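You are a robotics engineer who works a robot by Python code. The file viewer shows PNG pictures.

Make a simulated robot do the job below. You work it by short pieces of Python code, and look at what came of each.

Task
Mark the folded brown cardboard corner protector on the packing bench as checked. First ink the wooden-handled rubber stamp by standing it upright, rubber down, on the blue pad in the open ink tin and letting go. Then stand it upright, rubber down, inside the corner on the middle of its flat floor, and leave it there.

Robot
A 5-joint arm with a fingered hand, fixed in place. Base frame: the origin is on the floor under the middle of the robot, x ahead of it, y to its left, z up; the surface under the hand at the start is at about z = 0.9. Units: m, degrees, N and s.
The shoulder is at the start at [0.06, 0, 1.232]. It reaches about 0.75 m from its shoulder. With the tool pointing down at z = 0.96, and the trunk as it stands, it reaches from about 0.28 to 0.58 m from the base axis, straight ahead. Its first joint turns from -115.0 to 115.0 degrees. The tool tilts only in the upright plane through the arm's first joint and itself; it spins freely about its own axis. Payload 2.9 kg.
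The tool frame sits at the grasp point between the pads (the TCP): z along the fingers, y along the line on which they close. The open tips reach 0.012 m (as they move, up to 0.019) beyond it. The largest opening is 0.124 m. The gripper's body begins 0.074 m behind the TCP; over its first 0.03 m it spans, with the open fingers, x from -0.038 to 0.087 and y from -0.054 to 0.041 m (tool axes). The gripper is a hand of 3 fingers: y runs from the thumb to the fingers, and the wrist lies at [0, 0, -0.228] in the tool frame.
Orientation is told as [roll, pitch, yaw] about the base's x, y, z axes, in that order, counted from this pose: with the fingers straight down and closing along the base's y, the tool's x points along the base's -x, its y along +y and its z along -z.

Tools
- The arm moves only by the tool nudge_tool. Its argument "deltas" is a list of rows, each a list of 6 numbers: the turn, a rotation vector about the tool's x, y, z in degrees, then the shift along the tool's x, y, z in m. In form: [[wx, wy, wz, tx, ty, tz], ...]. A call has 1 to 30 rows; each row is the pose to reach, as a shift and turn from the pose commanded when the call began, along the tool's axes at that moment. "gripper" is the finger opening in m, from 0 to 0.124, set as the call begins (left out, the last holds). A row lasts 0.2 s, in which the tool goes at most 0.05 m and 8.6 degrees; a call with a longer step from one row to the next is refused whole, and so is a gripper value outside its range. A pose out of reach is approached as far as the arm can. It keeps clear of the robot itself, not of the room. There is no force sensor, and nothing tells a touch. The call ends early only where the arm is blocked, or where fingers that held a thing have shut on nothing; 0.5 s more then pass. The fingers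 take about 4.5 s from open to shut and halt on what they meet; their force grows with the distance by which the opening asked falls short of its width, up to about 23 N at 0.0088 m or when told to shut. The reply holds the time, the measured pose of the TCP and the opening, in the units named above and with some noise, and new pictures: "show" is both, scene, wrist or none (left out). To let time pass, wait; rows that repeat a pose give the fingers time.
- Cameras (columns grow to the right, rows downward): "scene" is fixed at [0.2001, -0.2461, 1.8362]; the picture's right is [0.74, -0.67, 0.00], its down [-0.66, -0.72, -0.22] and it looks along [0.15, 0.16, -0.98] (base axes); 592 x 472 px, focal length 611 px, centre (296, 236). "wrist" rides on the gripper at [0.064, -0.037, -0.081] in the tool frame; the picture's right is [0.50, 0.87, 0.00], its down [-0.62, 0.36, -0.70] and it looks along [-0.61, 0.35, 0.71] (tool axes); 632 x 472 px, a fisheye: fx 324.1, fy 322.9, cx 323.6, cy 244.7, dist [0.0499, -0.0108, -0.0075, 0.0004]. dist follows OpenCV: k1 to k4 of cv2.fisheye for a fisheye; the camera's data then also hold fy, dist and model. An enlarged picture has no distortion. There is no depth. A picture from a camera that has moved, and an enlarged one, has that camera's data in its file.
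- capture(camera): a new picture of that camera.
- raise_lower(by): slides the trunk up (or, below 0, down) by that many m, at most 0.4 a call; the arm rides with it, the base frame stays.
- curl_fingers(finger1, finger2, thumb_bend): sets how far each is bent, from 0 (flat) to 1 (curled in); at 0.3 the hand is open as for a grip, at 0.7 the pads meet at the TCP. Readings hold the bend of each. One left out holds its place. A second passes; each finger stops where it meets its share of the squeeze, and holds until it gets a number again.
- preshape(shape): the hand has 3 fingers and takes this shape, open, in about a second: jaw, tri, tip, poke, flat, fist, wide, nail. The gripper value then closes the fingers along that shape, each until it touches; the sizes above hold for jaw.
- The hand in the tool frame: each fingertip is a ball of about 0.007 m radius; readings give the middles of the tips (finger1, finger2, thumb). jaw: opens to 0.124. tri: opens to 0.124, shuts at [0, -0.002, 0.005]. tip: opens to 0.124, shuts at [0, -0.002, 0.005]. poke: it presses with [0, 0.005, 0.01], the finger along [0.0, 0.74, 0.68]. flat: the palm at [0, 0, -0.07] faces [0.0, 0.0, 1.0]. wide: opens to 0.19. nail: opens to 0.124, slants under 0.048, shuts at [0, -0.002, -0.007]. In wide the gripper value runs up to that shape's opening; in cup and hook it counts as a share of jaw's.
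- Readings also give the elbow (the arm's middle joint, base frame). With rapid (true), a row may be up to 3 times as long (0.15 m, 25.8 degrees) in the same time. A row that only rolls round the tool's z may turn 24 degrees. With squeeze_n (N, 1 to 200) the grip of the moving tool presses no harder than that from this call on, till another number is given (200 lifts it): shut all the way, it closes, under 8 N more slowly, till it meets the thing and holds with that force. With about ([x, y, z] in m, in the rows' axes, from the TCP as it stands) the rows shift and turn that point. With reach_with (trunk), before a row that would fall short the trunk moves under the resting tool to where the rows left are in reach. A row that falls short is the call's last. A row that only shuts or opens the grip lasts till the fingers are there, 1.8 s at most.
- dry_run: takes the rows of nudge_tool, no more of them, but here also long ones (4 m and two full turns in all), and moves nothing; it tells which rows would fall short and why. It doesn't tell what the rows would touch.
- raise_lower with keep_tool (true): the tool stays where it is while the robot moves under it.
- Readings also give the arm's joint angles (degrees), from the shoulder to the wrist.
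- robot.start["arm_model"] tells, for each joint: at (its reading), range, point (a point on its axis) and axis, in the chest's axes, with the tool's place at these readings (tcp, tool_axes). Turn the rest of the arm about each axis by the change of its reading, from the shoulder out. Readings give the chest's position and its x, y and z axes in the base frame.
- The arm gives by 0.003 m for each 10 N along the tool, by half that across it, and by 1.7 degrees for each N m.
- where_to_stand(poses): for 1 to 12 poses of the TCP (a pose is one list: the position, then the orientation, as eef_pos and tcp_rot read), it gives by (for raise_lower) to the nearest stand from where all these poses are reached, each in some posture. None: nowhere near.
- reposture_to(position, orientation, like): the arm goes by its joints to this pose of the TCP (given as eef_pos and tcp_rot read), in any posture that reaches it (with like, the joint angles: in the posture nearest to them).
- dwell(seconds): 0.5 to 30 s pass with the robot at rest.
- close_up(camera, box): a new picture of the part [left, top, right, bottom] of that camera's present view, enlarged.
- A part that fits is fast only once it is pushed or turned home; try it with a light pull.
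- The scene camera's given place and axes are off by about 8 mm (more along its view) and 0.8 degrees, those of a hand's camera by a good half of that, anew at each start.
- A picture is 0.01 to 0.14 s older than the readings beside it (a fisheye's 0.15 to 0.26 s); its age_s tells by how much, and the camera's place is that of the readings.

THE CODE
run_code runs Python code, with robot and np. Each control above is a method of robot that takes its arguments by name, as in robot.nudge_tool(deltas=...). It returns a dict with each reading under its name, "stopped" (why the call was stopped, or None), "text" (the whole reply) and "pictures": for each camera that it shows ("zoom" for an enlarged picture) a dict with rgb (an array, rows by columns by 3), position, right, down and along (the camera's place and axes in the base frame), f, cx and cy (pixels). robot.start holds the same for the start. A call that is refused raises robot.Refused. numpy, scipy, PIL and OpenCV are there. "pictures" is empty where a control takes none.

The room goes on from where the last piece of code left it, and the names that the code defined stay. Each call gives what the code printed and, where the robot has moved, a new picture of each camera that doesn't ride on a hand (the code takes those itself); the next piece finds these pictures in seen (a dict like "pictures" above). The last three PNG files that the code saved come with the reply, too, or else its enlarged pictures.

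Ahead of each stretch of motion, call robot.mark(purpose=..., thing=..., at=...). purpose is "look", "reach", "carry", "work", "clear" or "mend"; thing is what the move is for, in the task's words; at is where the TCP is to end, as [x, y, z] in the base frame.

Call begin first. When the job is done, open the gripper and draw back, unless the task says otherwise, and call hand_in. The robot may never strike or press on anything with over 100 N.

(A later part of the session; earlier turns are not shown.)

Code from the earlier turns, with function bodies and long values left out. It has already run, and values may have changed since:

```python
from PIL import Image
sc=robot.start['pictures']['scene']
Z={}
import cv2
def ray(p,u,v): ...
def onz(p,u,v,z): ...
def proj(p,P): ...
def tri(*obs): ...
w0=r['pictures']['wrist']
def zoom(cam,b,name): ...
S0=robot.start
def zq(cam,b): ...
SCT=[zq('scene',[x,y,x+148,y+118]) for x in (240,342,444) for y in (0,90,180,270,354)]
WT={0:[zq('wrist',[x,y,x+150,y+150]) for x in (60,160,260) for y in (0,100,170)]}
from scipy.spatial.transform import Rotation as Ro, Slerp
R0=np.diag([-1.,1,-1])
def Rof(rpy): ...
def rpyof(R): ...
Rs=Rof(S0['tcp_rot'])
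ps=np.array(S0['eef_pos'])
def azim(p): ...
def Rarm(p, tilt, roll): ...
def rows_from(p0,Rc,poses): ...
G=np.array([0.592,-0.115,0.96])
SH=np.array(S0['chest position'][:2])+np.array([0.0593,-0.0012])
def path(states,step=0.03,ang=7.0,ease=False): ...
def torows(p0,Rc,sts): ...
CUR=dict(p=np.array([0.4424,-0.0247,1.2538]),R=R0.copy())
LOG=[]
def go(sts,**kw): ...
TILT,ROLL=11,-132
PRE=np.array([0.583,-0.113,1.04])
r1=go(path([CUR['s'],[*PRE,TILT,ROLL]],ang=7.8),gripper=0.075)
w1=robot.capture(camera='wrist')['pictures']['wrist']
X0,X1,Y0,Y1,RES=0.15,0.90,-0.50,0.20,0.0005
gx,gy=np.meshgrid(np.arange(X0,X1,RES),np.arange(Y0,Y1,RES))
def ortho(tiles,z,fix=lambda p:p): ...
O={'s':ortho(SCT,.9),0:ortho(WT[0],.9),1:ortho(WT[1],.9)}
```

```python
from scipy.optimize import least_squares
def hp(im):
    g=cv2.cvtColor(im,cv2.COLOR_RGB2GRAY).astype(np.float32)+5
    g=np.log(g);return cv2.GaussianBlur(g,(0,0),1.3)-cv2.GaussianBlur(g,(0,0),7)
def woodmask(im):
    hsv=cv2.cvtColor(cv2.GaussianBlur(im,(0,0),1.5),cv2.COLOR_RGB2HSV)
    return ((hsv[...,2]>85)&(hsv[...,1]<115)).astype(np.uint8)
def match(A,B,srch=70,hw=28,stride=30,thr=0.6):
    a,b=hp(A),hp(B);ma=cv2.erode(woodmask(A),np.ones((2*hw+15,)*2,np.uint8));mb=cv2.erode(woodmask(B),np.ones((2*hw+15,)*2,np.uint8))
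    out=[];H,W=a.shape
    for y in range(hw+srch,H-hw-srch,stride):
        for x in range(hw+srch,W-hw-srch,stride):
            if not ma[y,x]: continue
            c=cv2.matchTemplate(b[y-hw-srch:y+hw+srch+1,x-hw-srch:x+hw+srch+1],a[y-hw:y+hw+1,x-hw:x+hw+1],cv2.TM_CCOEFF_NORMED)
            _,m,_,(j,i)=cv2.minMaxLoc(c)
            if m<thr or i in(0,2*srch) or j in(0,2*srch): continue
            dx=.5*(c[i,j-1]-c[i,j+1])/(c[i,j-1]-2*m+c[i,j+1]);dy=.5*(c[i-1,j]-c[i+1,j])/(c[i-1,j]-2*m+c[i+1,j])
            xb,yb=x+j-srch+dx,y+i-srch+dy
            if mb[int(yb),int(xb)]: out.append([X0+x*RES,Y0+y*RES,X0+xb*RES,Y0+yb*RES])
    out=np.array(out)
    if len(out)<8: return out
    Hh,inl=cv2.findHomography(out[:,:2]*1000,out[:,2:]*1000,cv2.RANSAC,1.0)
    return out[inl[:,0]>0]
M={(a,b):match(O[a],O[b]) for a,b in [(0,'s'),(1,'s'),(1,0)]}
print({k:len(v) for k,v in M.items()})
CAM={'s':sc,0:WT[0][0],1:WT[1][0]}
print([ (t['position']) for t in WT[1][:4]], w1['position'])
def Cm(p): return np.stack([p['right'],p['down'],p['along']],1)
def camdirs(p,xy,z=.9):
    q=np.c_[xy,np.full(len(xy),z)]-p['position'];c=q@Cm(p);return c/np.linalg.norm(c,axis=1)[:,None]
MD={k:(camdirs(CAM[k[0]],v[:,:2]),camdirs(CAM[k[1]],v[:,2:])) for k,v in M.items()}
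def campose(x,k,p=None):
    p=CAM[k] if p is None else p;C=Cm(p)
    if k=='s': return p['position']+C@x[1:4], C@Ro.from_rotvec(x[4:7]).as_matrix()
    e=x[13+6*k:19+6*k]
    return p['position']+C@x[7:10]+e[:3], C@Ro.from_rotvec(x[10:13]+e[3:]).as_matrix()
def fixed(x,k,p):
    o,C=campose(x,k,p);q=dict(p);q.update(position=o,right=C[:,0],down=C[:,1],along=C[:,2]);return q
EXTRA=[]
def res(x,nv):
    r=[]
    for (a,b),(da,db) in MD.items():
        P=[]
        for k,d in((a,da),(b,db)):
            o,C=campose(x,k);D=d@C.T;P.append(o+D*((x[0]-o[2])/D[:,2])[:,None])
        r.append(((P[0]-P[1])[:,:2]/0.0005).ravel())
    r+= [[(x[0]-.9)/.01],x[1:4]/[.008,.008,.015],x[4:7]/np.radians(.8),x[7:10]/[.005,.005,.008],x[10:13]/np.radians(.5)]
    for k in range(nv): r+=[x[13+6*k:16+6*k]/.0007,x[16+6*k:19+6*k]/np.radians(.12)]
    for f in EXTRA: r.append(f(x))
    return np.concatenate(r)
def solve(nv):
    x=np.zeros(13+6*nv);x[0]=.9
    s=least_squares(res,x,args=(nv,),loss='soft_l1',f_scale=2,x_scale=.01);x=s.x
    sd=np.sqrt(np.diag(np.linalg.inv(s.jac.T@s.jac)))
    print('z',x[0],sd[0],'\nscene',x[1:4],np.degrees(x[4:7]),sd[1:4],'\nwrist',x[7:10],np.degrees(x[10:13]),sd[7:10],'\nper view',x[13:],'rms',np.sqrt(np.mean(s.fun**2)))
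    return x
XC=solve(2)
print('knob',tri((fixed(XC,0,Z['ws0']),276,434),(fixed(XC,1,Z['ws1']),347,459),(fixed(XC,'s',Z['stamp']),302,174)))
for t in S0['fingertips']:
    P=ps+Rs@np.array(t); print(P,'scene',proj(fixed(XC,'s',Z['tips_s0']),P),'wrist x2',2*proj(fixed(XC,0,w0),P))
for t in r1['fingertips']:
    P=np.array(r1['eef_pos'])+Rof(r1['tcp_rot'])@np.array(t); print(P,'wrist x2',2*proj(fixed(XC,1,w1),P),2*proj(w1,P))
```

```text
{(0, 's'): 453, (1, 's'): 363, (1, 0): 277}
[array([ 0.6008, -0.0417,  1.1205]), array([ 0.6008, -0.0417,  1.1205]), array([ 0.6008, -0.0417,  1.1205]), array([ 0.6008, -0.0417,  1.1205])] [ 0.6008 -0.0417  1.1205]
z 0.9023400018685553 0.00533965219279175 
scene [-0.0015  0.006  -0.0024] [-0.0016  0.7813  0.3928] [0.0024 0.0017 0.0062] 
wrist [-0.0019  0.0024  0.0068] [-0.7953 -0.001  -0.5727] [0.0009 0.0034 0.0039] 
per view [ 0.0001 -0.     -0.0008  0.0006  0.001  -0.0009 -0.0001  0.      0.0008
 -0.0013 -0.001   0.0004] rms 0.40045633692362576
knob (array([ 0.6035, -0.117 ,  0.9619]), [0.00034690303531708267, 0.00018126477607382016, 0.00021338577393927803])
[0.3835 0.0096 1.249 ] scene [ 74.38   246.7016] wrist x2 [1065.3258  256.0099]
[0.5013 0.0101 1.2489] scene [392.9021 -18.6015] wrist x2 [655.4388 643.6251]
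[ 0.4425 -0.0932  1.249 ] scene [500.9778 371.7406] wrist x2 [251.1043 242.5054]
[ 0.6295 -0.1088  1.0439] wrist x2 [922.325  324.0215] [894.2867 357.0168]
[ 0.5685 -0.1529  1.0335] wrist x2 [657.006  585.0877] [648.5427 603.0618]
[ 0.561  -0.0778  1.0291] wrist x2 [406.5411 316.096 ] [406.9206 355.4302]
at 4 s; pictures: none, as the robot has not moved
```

```python
def tipsW(r): return [np.array(r['eef_pos'])+Rof(r['tcp_rot'])@np.array(t) for t in r['fingertips']]
def ex_tips(x):
    r=[]
    for k,p,rr,obs in [(0,w0,S0,[(1066,257),(653,648),(256,245)]),(1,w1,r1,[(919,312),(655,590),(401,304)])]:
        xx=x.copy();xx[13:]=0
        for P,o in zip(tipsW(rr),obs): r+=list((2*proj(fixed(xx,k,p),P)-o)/7)
    T=tipsW(S0)
    for P,o in [(T[0],(74,245)),(T[2],(505,372))]: r+=list((proj(fixed(x,'s',Z['tips_s0']),P)-o)/5)
    return np.array(r)
EXTRA[:]=[ex_tips]
XC=solve(2)
F=lambda k,n: fixed(XC,k,Z[n] if isinstance(n,str) else n)
K,e=tri((F(0,'ws0'),276,434),(F(1,'ws1'),347,459),(F('s','stamp'),302,174));print('knob',K,e)
def dist(p,u,v,P):
    o,d=ray(p,u,v);return np.linalg.norm(np.cross(P-o,d))
print('knob r',[round(dist(F(1,'ws1'),*q,K),4) for q in [(222,459),(472,459),(350,323),(347,596)]],[round(dist(F(0,'ws0'),*q,K),4) for q in [(185,430),(367,440),(262,343),(290,526),(205,370),(343,500)]],[round(dist(F('s','stamp'),*q,K),4) for q in [(236,174),(369,172),(305,107),(300,241)]])
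print('block corners',tri((F(0,'ws0'),316,178),(F(1,'ws1'),169,512),(F('s','stamp'),222,349)),tri((F(0,'ws0'),463,450),(F(1,'ws1'),262,115)))
print('label',tri((F(0,'ws0'),475,429),(F(1,'ws1'),231,132)),tri((F(0,'ws0'),341,192),(F(1,'ws1'),153,481)))
print('pad',tri((F('s','tin'),115,75),(F(0,'wt0'),535,217),(F(1,'wt1'),104,184)),tri((F('s','tin'),268,108),(F(0,'wt0'),344,234),(F(1,'wt1'),375,268)),tri((F('s','tin'),63,312),(F(1,'wt1'),134,423)))
print('rim',tri((F('s','tin'),108,62),(F(0,'wt0'),551,236),(F(1,'wt1'),73,170)),tri((F('s','tin'),50,318),(F(1,'wt1'),113,431)))
print('floor',tri((F('s','corner'),453,242),(F(1,'wc1'),571,208)))
print('wall top',tri((F('s','corner'),76,172),(F(1,'wc1'),105,413)),tri((F('s','corner'),122,146),(F(1,'wc1'),153,402)),tri((F('s','corner'),519,277),(F(1,'wc1'),567,388)))
print('bottom',onz(F(1,'wc1'),591,190,XC[0]),onz(F(1,'wc1'),490,97,XC[0]))
# knuckles, in tool frame at the start
for n,a,b in [('thumb pip',(466,267),(172/2,460/2)),('thumb dip',(484,341),(214/2,281/2)),('f1 pip',(121,168),(1155/2,473/2)),('f1 dip',(89,228),(1105/2,294/2))]:
    P,e=tri((F('s','tips_s0'),*a),(F(0,w0),*b));print(n,Rs.T@(P-ps),e)
```

```text
z 0.9024743667068164 0.0015639288222602443 
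scene [-0.0018  0.0059 -0.0021] [-0.0015  0.7951  0.4383] [0.0017 0.001  0.0029] 
wrist [-0.0018  0.0026  0.0069] [-0.8002 -0.0255 -0.5425] [0.0005 0.0006 0.0008] 
per view [-0.     -0.0001 -0.0009  0.0007  0.0008 -0.0009 -0.0002  0.0002  0.0007
 -0.0014 -0.0011  0.0005] rms 0.4060587219234691
knob [ 0.6033 -0.117   0.962 ] [0.00034676233224418184, 0.00018004970241247364, 0.00021304522891570302]
knob r [np.float64(0.016), np.float64(0.0157), np.float64(0.0155), np.float64(0.0166)] [np.float64(0.0159), np.float64(0.0158), np.float64(0.0159), np.float64(0.0161), np.float64(0.0156), np.float64(0.0153)] [np.float64(0.0159), np.float64(0.0159), np.float64(0.0162), np.float64(0.0159)]
block corners (array([ 0.5751, -0.1301,  0.9179]), [0.0004499982604887316, 0.0005440269749619974, 0.0003316283733514574]) (array([ 0.6127, -0.0888,  0.917 ]), [0.0004767354139699179, 0.00047673541396989536])
label (array([ 0.608 , -0.0886,  0.9156]), [1.0439373546375943e-05, 1.0439373546384476e-05]) (array([ 0.5754, -0.1254,  0.9163]), [3.780819955340912e-05, 3.780819955332544e-05])
pad (array([ 0.4122, -0.0387,  0.9154]), [0.0006434335586682645, 0.0006059464929580237, 4.381909305199151e-05]) (array([ 0.4477, -0.0899,  0.9132]), [0.0006560956539582092, 0.000975714189360285, 0.0012637566337365886]) (array([ 0.3305, -0.0953,  0.9155]), [0.0004344996647349534, 0.0004344996647349285])
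rim (array([ 0.4131, -0.033 ,  0.9188]), [0.0004691914242275845, 0.0006346613650526045, 0.00030518472813205954]) (array([ 0.3248, -0.0938,  0.9178]), [0.0006447756665986185, 0.0006447756665985829])
floor (array([ 0.3307, -0.3143,  0.924 ]), [0.0006348256718215905, 0.0006348256718215684])
wall top (array([ 0.2265, -0.1872,  1.0204]), [0.0004030338395294243, 0.00040303383952945145]) (array([ 0.2466, -0.192 ,  1.0211]), [0.0003886955592394271, 0.000388695559239437]) (array([ 0.3264, -0.3353,  1.0207]), [0.0003532661949184084, 0.00035326619491835547])
bottom [ 0.3274 -0.3328  0.9025] [ 0.3546 -0.2171  0.9025]
thumb pip [ 0.006  -0.0548 -0.0397] [0.00013569707227366763, 0.0001356970722736923]
thumb dip [ 0.0055 -0.0646 -0.0135] [0.00031806268642850494, 0.0003180626864284146]
f1 pip [ 0.0505  0.0225 -0.0399] [3.6683759217720086e-05, 3.668375921779461e-05]
f1 dip [ 0.0584  0.0276 -0.0131] [0.0001253572356809194, 0.00012535723568093732]
at 4 s; pictures: none, as the robot has not moved
```

```python
CT=np.array([0.064,-0.037,-0.081])
print('tcp from cam',w0['position']-R0@CT,w1['position']-CUR['R']@CT,'cmd',CUR['p'])
OFF=(w1['position']-CUR['R']@CT)-CUR['p']; OFF=0.5*(OFF+np.array(r1['eef_pos'])-CUR['p'])*0.7; print('off',OFF)
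GP=K-0.003*Rarm(K,TILT,ROLL)[:,2]-OFF
robot.mark(purpose='reach',thing='rubber stamp',at=[float(x) for x in GP])
a=CUR['s'];b=np.array([*GP,TILT,ROLL])
r2=go([a+(b-a)*t for t in (.18,.42,.65,.83,.95,1)],gripper=0.052)
w2=robot.capture(camera='wrist')['pictures']['wrist']
def fx(p):
    x=XC.copy();x[13:]=0;return fixed(x,0,p)
def show(w,name,pts=()):
    im=cv2.resize(w['rgb'],None,fx=2,fy=2,interpolation=cv2.INTER_CUBIC)
    for P in pts:
        u=2*proj(fx(w),P);cv2.drawMarker(im,(int(u[0]),int(u[1])),(255,0,0),cv2.MARKER_CROSS,14,1)
    Image.fromarray(im).save(name+'.png')
tc=w2['position']-CUR['R']@CT;print(tc)
show(w2,'w2',[tc+CUR['R']@[0,0,.003]]+[tc+CUR['R']@t for t in r2['fingertips']])
```

```text
tcp from cam [ 0.4438 -0.0237  1.2528] [ 0.5859 -0.1125  1.0381] cmd [ 0.583 -0.113  1.04 ]
off [ 0.0017  0.0003 -0.0005]
clock: 6.8
eef_pos: [0.6008, -0.1177, 0.9665]
tcp_rot: [8.1, 7.2, -143.7]
grip_width: 0.0519
shape: jaw
bend: [0.54, 0.54, 0.53]
fingertips: [[0.0282, 0.0161, 0.0049], [-0.0275, 0.0165, 0.0048], [-0.0004, -0.0333, 0.0052]]
joint angles: [12.4, 76.7, 0.0, 41.3, 0.0, 51.1, 41.8]
elbow: [0.3465, -0.0653, 1.2674]
joints allow a turn about the tool's z of: [130.0, -210.0]
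trunk travel left (down, up): [-0.773, 0.217]
chest position: [0.0022, 0.0009, 1.2324]
chest axes: [[1.0, 0.0, -0.0013], [0.0, 1.0, -0.0006], [0.0013, 0.0006, 1.0]]
stopped None cmd [ 0.601  -0.1172  0.9655] [   8.2197    7.3353 -143.7384]
[ 0.6012 -0.1174  0.9669]
at 7 s; pictures: scene, w2.png
```

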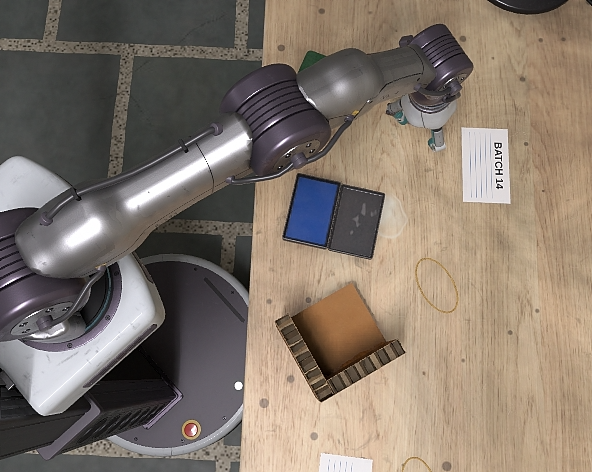

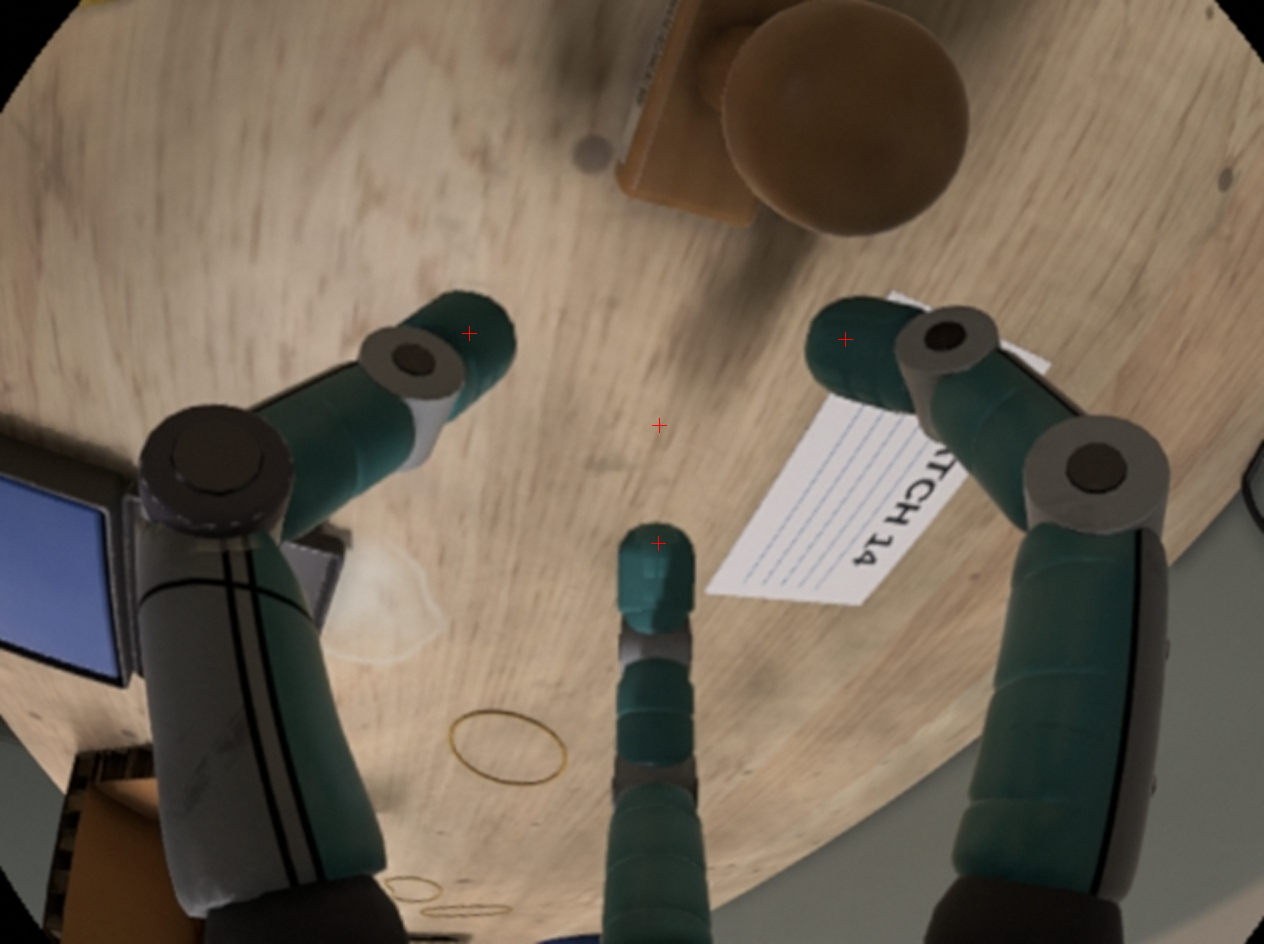

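```python
w2b=robot.capture(camera='wrist')['pictures']['wrist']
show(w2b,'w2b',[K])
zoom('wrist',[295,0,500,140],'ws2')
zoom('scene',[375,60,475,165],'ss2')
```

```text
ws2 (632, 632, 3) {'position': array([ 0.6162, -0.0466,  1.0493]), 'right': array([ 0.8953, -0.4052,  0.185 ]), 'down': array([-0.4182, -0.622 ,  0.662 ]), 'along': array([-0.1531, -0.6701, -0.7263]), 'f': 742.6, 'cx': 79.1, 'cy': 825.0, 'age_s': 0.199}
ss2 (472, 592, 3) {'position': array([ 0.2001, -0.2461,  1.8362]), 'right': array([ 0.741 , -0.6715,  0.    ]), 'down': array([-0.6553, -0.7231, -0.2186]), 'along': array([ 0.1468,  0.162 , -0.9758]), 'f': 2745.7, 'cx': -283.9, 'cy': 791.2, 'age_s': 0.108}
at 7 s; pictures: w2b.png, ws2.png, ss2.png
```

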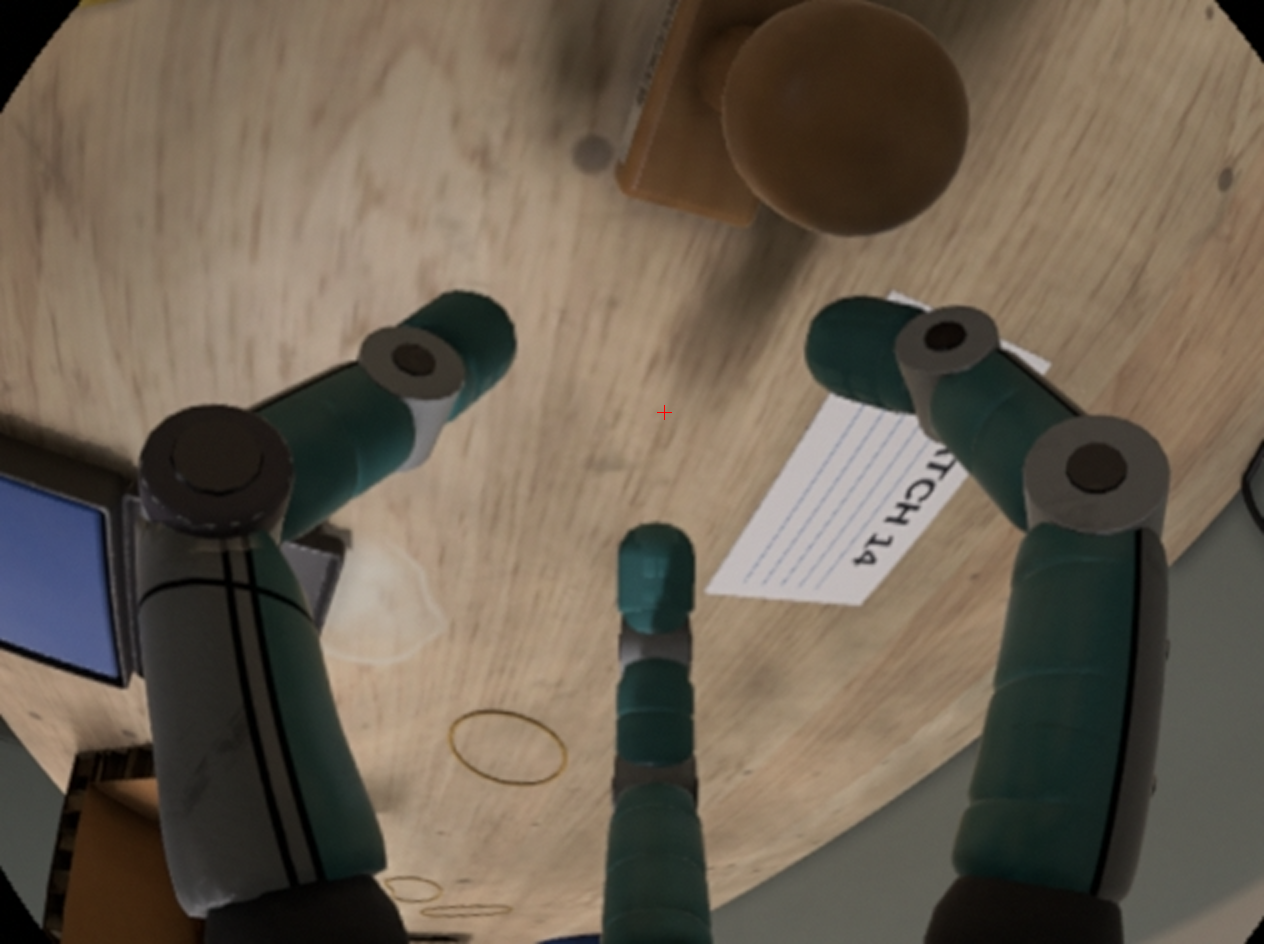

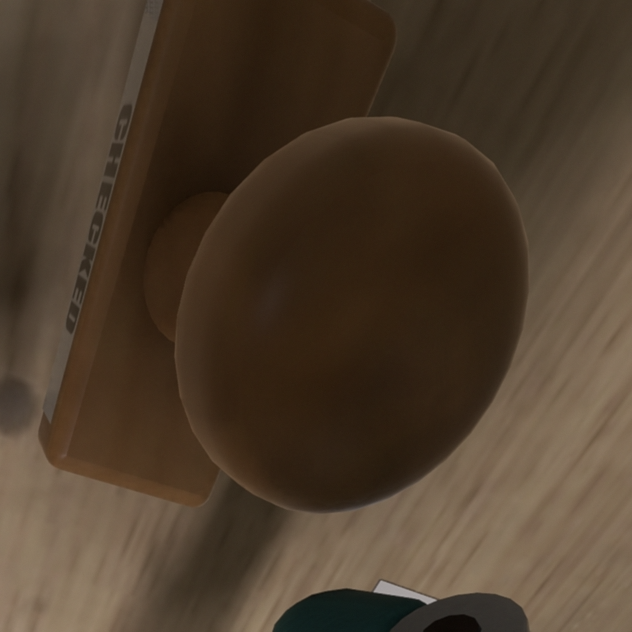

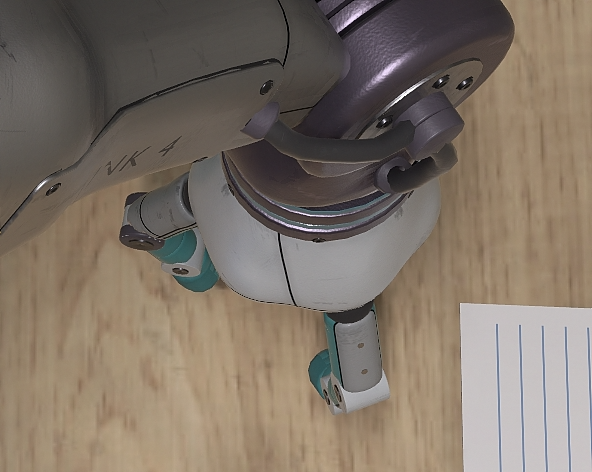

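```python
def cone(p,pts):
    D=np.array([ray(p,*q)[1] for q in pts]);a=np.linalg.lstsq(D,np.ones(len(D)),rcond=None)[0]
    n=np.linalg.norm(a);return np.array(p['position']),a/n,np.arccos(1/n)
p=fx(Z['ws2'])
o,d,al=cone(p,[(175,352),(200,240),(285,143),(380,117),(470,145),(528,275),(500,385),(420,478),(328,512),(225,474)])
K2=o+d*(0.962-o[2])/d[2];print('by height',K2,'by size',o+d*0.0159/np.sin(al))
print('label',onz(p,53,424,.916),onz(p,162,5,.916),'corner',onz(p,66,456,.918))
Rm=Rof(r2['tcp_rot']);print('in tool',Rm.T@(K2-tc), 'shift',K2-K)
print('radial',np.linalg.norm(K2[:2]-SH))
for tilt in (11,13,14,15,16,18):
    g=K2-0.003*Rarm(K2,tilt,ROLL)[:,2]
    sts=path([CUR['s'],[*g,tilt,ROLL],[*(g+[0,0,.05]),tilt,ROLL]],step=.015)
    wr=g-0.228*Rarm(K2,tilt,ROLL)[:,2]
    print(tilt,np.linalg.norm(wr-[*SH,1.2324]),robot.dry_run(deltas=torows(CUR['p'],CUR['R'],sts))['text'])
```

```text
by height [ 0.6447 -0.0835  0.962 ] by size [ 0.6434 -0.0823  0.9654]
label [ 0.616  -0.0917  0.916 ] [ 0.6477 -0.0559  0.916 ] corner [ 0.6158 -0.0963  0.918 ]
in tool [ 0.054  -0.0032  0.0114] shift [0.0413 0.0335 0.    ]
radial 0.5904586423972045
11 0.5481221048317031 would fall short: row 2, 3, 4, 5, 6, 7, 8 (row 2: the arm is stretched; short by 0.006 m and 0.0 degrees; no clear posture reaches the last pose from here; with reach_with the robot looks for a place from which the rows are in reach)
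fingertips at the last pose, as now bent (base frame): [[0.676, -0.078, 1.016], [0.634, -0.114, 1.009], [0.624, -0.059, 1.006]]
13 0.5403987037486847 would fall short: row 3, 4, 5, 6, 7, 8 (row 3: the arm is stretched; short by 0.012 m and 1.0 degrees; no clear posture reaches the last pose from here; with reach_with the robot looks for a place from which the rows are in reach)
fingertips at the last pose, as now bent (base frame): [[0.676, -0.078, 1.017], [0.634, -0.114, 1.009], [0.624, -0.059, 1.005]]
14 0.536572676371329 would fall short: row 3, 4, 5, 6, 7, 8 (row 3: the arm is stretched; short by 0.007 m and 0.0 degrees; no clear posture reaches the last pose from here; with reach_with the robot looks for a place from which the rows are in reach)
fingertips at the last pose, as now bent (base frame): [[0.676, -0.078, 1.018], [0.634, -0.114, 1.009], [0.625, -0.059, 1.004]]
15 0.5327726912244856 would fall short: row 4, 5, 6, 7, 8 (row 4: the arm is stretched; short by 0.016 m and 1.0 degrees; no clear posture reaches the last pose from here; with reach_with the robot looks for a place from which the rows are in reach)
fingertips at the last pose, as now bent (base frame): [[0.676, -0.078, 1.018], [0.634, -0.114, 1.009], [0.625, -0.059, 1.004]]
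16 0.5290004794445193 would fall short: row 4, 6 (row 4: the arm is stretched; short by 0.007 m and 1.0 degrees; another posture of the arm reaches the last pose; with reach_with the robot looks for a place from which the rows are in reach)
fingertips at the last pose, as now bent (base frame): [[0.676, -0.078, 1.019], [0.634, -0.114, 1.008], [0.625, -0.059, 1.004]]
18 0.5215464432777125 every row is in reach
fingertips at the last pose, as now bent (base frame): [[0.675, -0.078, 1.02], [0.634, -0.115, 1.008], [0.625, -0.059, 1.003]]
at 7 s; pictures: scene
```

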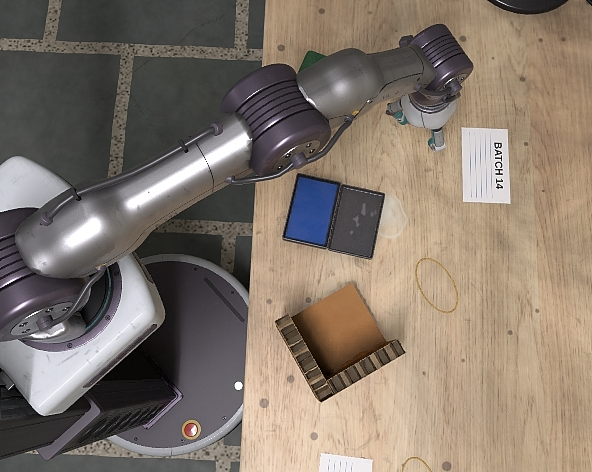

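```python
K2=np.array([0.6444,-0.0834,0.962]);T2=21
def st_rel(Kp,rel,tilt,roll):
    p=Kp.copy()
    for _ in range(6): p=Kp-Rarm(p,tilt,roll)@np.array(rel)
    return np.array([*p,tilt,roll])
rel0=CUR['R'].T@(K2-CUR['p']);print(rel0)
c1=np.array([0.043,-0.028,0.008]);rel1=np.array([0,0,0.004])
ts=[.12,.27,.43,.59,.74,.87,.96,1]
bez=lambda t:(1-t)**2*rel0+2*t*(1-t)*c1+t*t*rel1
sts=[st_rel(K2,bez(t),11+(T2-11)*min(1,t*1.1),ROLL) for t in ts]
def clear(rel,rt):
    m=1
    for a in (30,150,270):
        e=np.array([np.cos(np.radians(a)),np.sin(np.radians(a)),0])
        ch=[e*rt+[0,0,.005],e*(rt+.011)+[0,0,-.011],e*min(.055,rt+.018)+[0,0,-.038]]
        for A,B in zip(ch[:-1],ch[1:]):
            for s in np.linspace(0,1,8): m=min(m,np.linalg.norm(A+(B-A)*s-rel)-.016-.0075)
    return m
for t in [0]+ts: print(t,bez(t),[round(clear(bez(t),rt),4) for rt in (.033,.037,.040)])
print([round(np.linalg.norm(s[:3]-.228*Rarm(s,s[3],s[4])[:,2]-[*SH,1.2324]),4) for s in sts]);print(np.array(sts))
print(robot.dry_run(deltas=torows(CUR['p'],CUR['R'],sts))['text'])
```

```text
[ 0.0541 -0.0031  0.0101]
0 [ 0.0541 -0.0031  0.0101] [np.float64(0.0089), np.float64(0.0077), np.float64(0.0071)]
0.12 [ 0.0509 -0.0083  0.0096] [np.float64(0.0102), np.float64(0.0096), np.float64(0.0095)]
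0.27 [ 0.0458 -0.0127  0.0088] [np.float64(0.0106), np.float64(0.0108), np.float64(0.0112)]
0.43 [ 0.0386 -0.0147  0.0079] [np.float64(0.0094), np.float64(0.0105), np.float64(0.0116)]
0.59 [ 0.0299 -0.0141  0.007 ] [np.float64(0.0072), np.float64(0.0092), np.float64(0.0109)]
0.74 [ 0.0202 -0.011   0.006 ] [np.float64(0.0052), np.float64(0.0083), np.float64(0.0107)]
0.87 [ 0.0106 -0.0064  0.005 ] [np.float64(0.0052), np.float64(0.0089), np.float64(0.0118)]
0.96 [ 0.0034 -0.0022  0.0043] [np.float64(0.0075), np.float64(0.0115), np.float64(0.0145)]
1 [0.    0.    0.004] [np.float64(0.0095), np.float64(0.0135), np.float64(0.0165)]
[np.float64(0.5125), np.float64(0.5129), np.float64(0.5128), np.float64(0.512), np.float64(0.5106), np.float64(0.5087), np.float64(0.5091), np.float64(0.5099)]
[[   0.6064   -0.1195    0.9654   12.32   -132.    ]
 [   0.6132   -0.1201    0.9654   13.97   -132.    ]
 [   0.6203   -0.1177    0.9656   15.73   -132.    ]
 [   0.6273   -0.1122    0.9658   17.49   -132.    ]
 [   0.6335   -0.1041    0.9659   19.14   -132.    ]
 [   0.6385   -0.0948    0.9659   20.57   -132.    ]
 [   0.6417   -0.087     0.9658   21.     -132.    ]
 [   0.643    -0.0832    0.9657   21.     -132.    ]]
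every row is in reach
fingertips at the last pose, as now bent (base frame): [[0.674, -0.078, 0.972], [0.634, -0.114, 0.959], [0.625, -0.059, 0.953]]
at 7 s; pictures: scene
```

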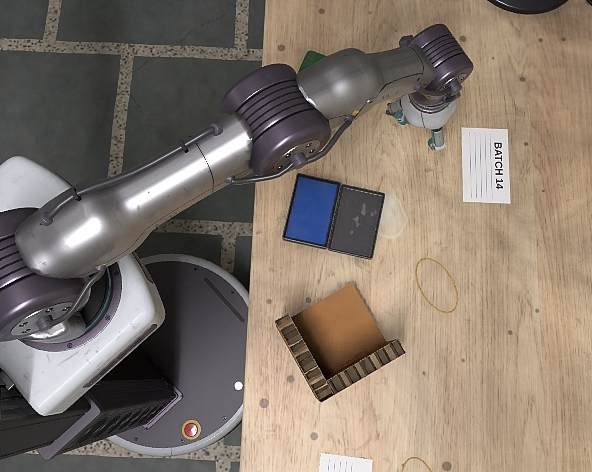

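```python
robot.mark(purpose='mend',thing='rubber stamp',at=[float(x) for x in sts[-1][:3]])
r3=go(sts,gripper=0.064)
def look(name,r):
    w=robot.capture(camera='wrist')['pictures']['wrist']
    tc=w['position']-CUR['R']@CT;print('tcp from cam',tc)
    show(w,name,[tc+CUR['R']@[0,0,.004]]+[tc+CUR['R']@t for t in r['fingertips']]);return w
w3=look('w3',r3)
zoom('wrist',[230,90,430,290],'ws3')
```

```text
clock: 8.7
eef_pos: [0.6433, -0.0819, 0.9661]
tcp_rot: [15.9, 13.7, -138.2]
grip_width: 0.0638
shape: jaw
bend: [0.49, 0.49, 0.5]
fingertips: [[0.0323, 0.0185, 0.0053], [-0.0327, 0.0186, 0.0048], [-0.0001, -0.0381, 0.0049]]
joint angles: [8.2, 77.3, 0.0, 42.7, 0.0, 39.0, 42.0]
elbow: [0.3504, -0.0428, 1.2644]
joints allow a turn about the tool's z of: [130.0, -210.0]
trunk travel left (down, up): [-0.773, 0.217]
chest position: [0.0024, 0.0012, 1.2324]
chest axes: [[1.0, 0.0, -0.0015], [0.0, 1.0, -0.0008], [0.0015, 0.0008, 1.0]]
stopped None cmd [ 0.643  -0.0832  0.9657] [  15.9217   13.8744 -138.2134]
tcp from cam [ 0.6437 -0.0821  0.9659]
ws3 (632, 632, 3) {'position': array([ 0.6394, -0.0084,  1.047 ]), 'right': array([ 0.8757, -0.3341,  0.3486]), 'down': array([-0.4825, -0.6344,  0.604 ]), 'along': array([ 0.0193, -0.6971, -0.7167]), 'f': 927.0, 'cx': 294.3, 'cy': 494.6, 'age_s': 0.192}
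at 9 s; pictures: scene, w3.png, ws3.png
```

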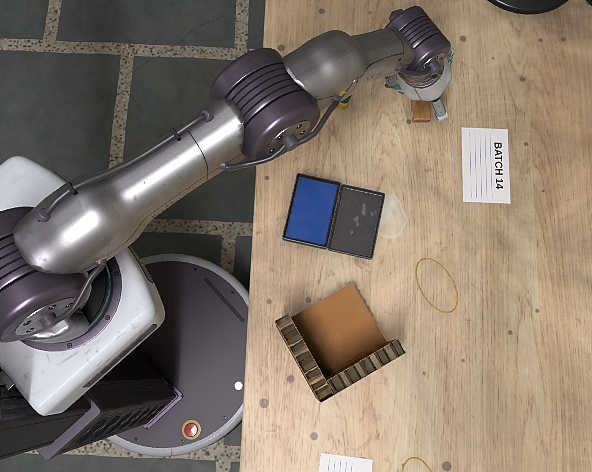

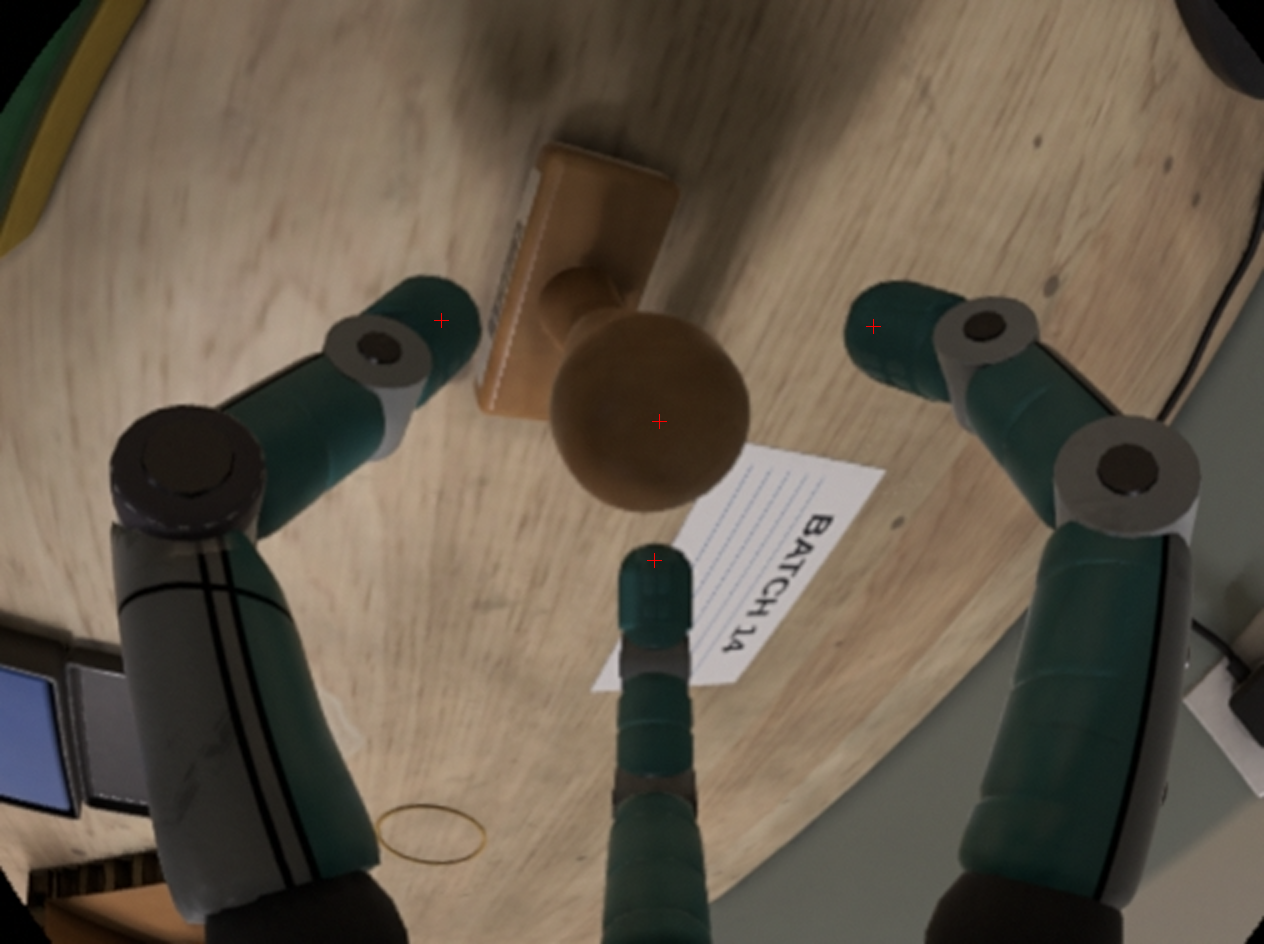

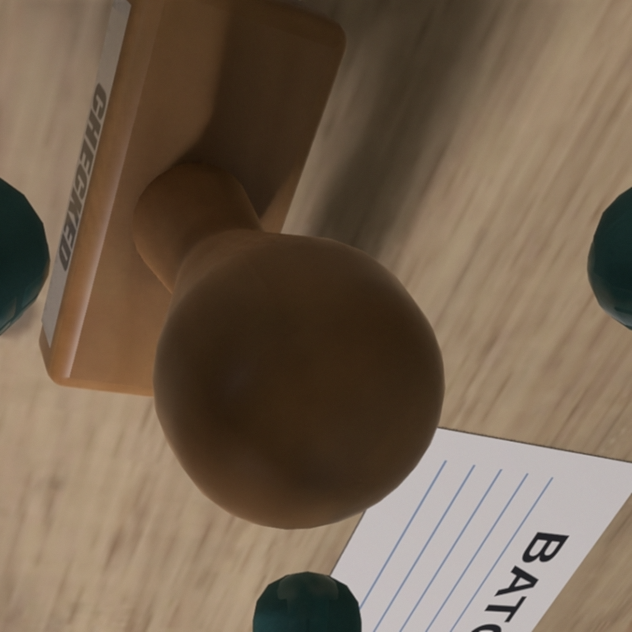

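```python
p3=fx(Z['ws3'])
o3,d3,al3=cone(p3,[(154,385),(176,460),(230,513),(293,529),(365,510),(425,450),(444,385),(418,305),(360,252),(300,235)])
tc3=w3['position']-CUR['R']@CT
Kh=o3+d3*(0.962-o3[2])/d3[2];Ks=o3+d3*.0159/np.sin(al3)
Kt,e=tri((p,*proj(p,o+d*.1)),(p3,*proj(p3,o3+d3*.1)))
for n,k in(('height',Kh),('size',Ks),('tri',Kt)): print(n,k,CUR['R'].T@(k-tc3))
print(e,'label',onz(p3,50,349,.916),onz(p3,131,3,.916), tri((p,53,424),(p3,50,349)),tri((p,162,5),(p3,131,3)))
print('card',onz(fx(w3),886/2,470/2,XC[0]),onz(F('s','card'),375,87,XC[0]),onz(fx(w3),591/2,691/2,XC[0]),onz(F('s','card'),175,412,XC[0]))
```

```text
height [ 0.6442 -0.08    0.962 ] [ 0.0008 -0.0024  0.0037]
size [ 0.6441 -0.0795  0.9625] [ 0.0011 -0.0026  0.0031]
tri [ 0.6454 -0.0845  0.9576] [-0.0023  0.0006  0.0085]
[0.0010713236052796741, 0.0010713236052798801] label [ 0.6162 -0.0881  0.916 ] [ 0.6494 -0.0507  0.916 ] (array([ 0.6155, -0.0938,  0.9073]), [0.000921218073657702, 0.0009212180736577699]) (array([ 0.6516, -0.056 ,  0.8991]), [0.0007234481424481091, 0.0007234481424478043])
card [ 0.7227 -0.2056  0.9025] [ 0.7218 -0.2067  0.9025] [ 0.5798 -0.2427  0.9025] [ 0.579  -0.2425  0.9025]
at 9 s; pictures: none, as the robot has not moved
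```

```python
g=CUR['p']+CUR['R']@np.array([0.0011,-0.0021,-0.0003])
robot.mark(purpose='reach',thing='rubber stamp',at=[float(x) for x in g])
s=np.array([*g,T2,ROLL])
r4=go([s,s],gripper=0.0,squeeze_n=10)
w4=look('w4',r4)
```

```text
clock: 9.6
eef_pos: [0.645, -0.0803, 0.9652]
tcp_rot: [15.9, 13.9, -138.2]
grip_width: 0.0462
shape: jaw
bend: [0.55, 0.55, 0.56]
fingertips: [[0.0268, 0.0147, 0.0049], [-0.0272, 0.0152, 0.0054], [-0.0001, -0.0277, 0.0055]]
joint angles: [8.0, 77.3, 0.0, 42.7, 0.0, 39.0, 42.1]
elbow: [0.3522, -0.0408, 1.2619]
joints allow a turn about the tool's z of: [130.0, -210.0]
trunk travel left (down, up): [-0.773, 0.217]
chest position: [0.0023, 0.0011, 1.2324]
chest axes: [[1.0, 0.0, -0.0014], [0.0, 1.0, -0.0008], [0.0014, 0.0008, 1.0]]
stopped None cmd [ 0.6424 -0.0809  0.9657] [  15.9217   13.8744 -137.9968]
tcp from cam [ 0.6443 -0.0807  0.9662]
at 10 s; pictures: scene, w4.png
```

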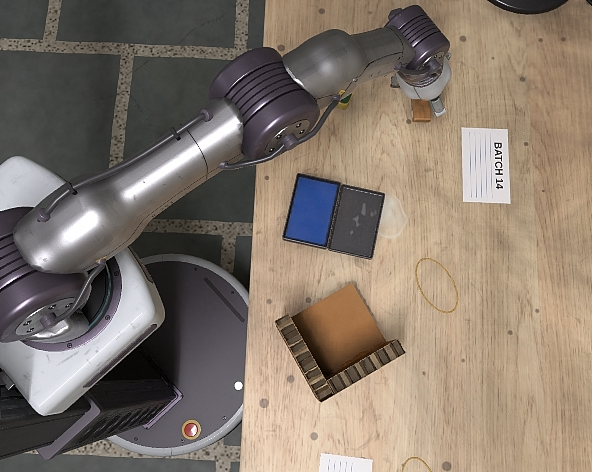

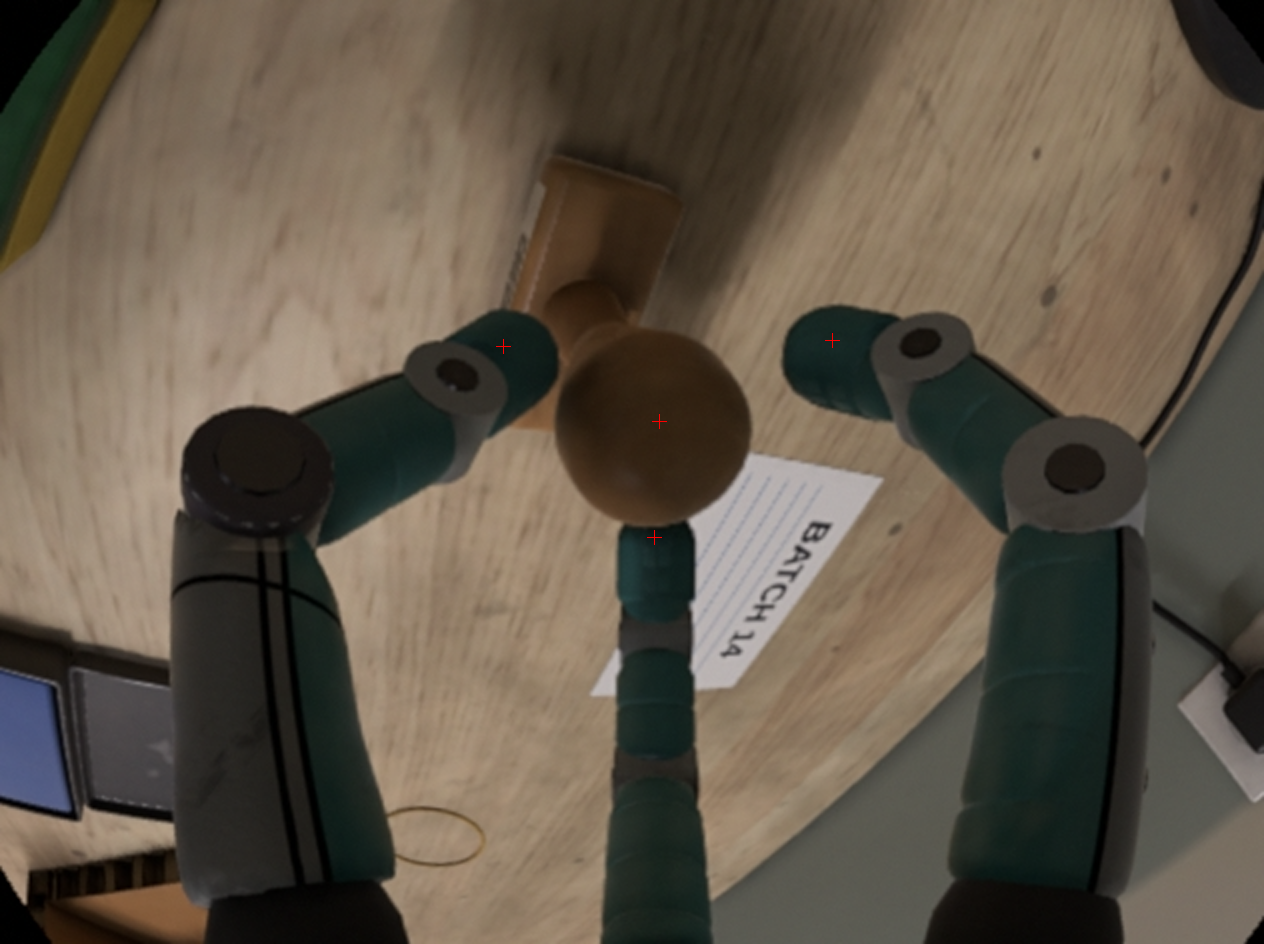

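```python
rc=robot.capture(camera='wrist');print(rc['text'])
w5=rc['pictures']['wrist'];show(w5,'w5')
```

```text
taken
at 10 s; pictures: w5.png
```

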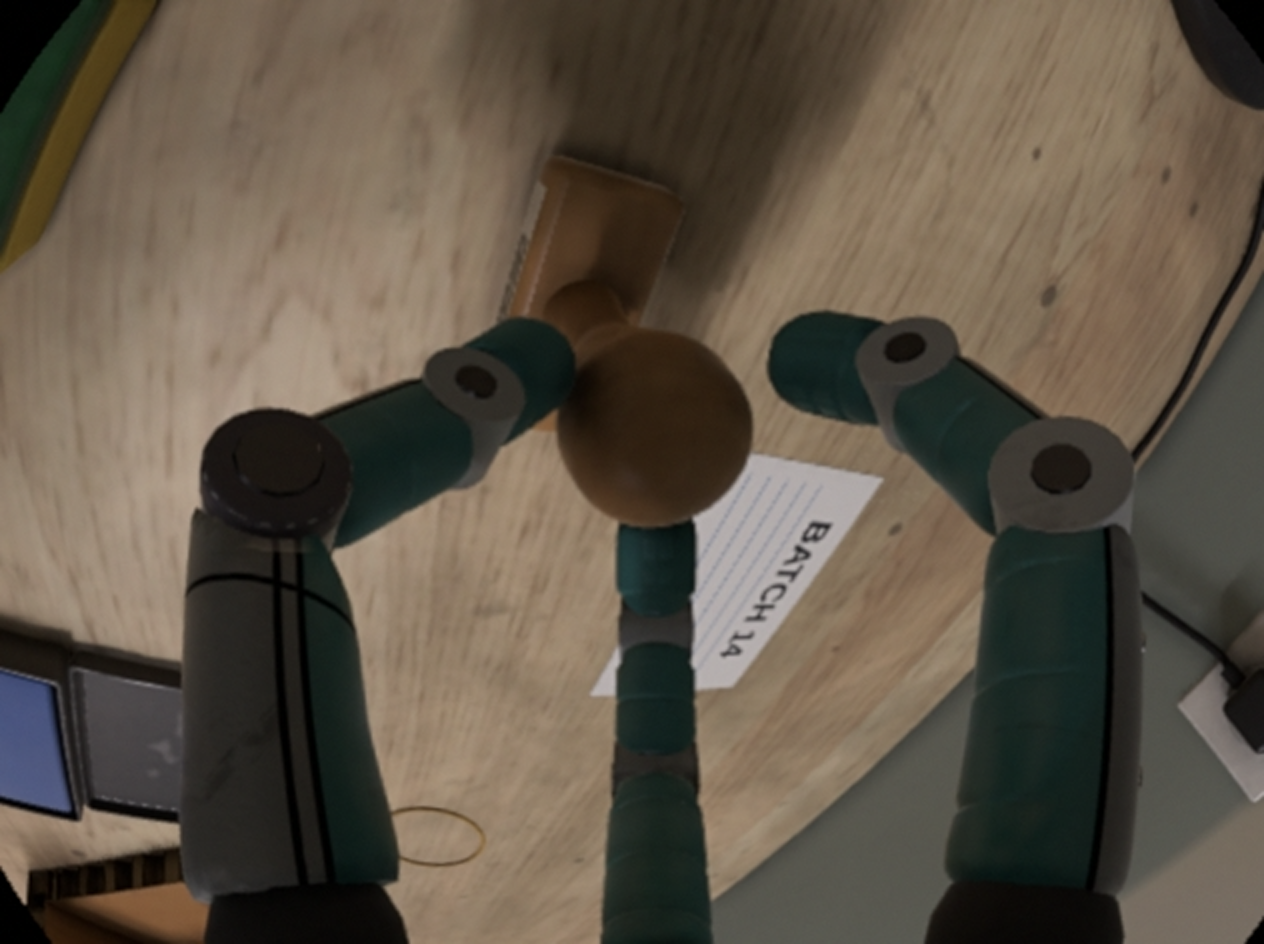

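```python
r5=robot.nudge_tool(deltas=[[0,0,0,0,0,0]],gripper=0.0);print(r5['text'])
w5=look('w5',r5)
zoom('wrist',[230,70,430,270],'ws5')
```

```text
clock: 10.9
eef_pos: [0.6449, -0.0805, 0.9652]
tcp_rot: [15.8, 13.9, -138.2]
grip_width: 0.027
shape: jaw
bend: [0.61, 0.61, 0.63]
fingertips: [[0.0186, 0.0103, 0.0034], [-0.0186, 0.0106, 0.0052], [0.0001, -0.0166, 0.0043]]
joint angles: [8.0, 77.3, 0.0, 42.7, 0.0, 39.0, 42.1]
elbow: [0.3522, -0.0408, 1.2619]
joints allow a turn about the tool's z of: [130.0, -210.0]
trunk travel left (down, up): [-0.773, 0.217]
chest position: [0.0023, 0.0011, 1.2324]
chest axes: [[1.0, 0.0, -0.0014], [0.0, 1.0, -0.0007], [0.0014, 0.0007, 1.0]]
tcp from cam [ 0.6442 -0.0809  0.9662]
ws5 (632, 632, 3) {'position': array([ 0.6396, -0.0072,  1.0473]), 'right': array([ 0.8745, -0.3342,  0.3515]), 'down': array([-0.4846, -0.6342,  0.6024]), 'along': array([ 0.0216, -0.6971, -0.7166]), 'f': 907.4, 'cx': 294.2, 'cy': 557.2, 'age_s': 0.213}
at 11 s; pictures: scene, w5.png, ws5.png
```

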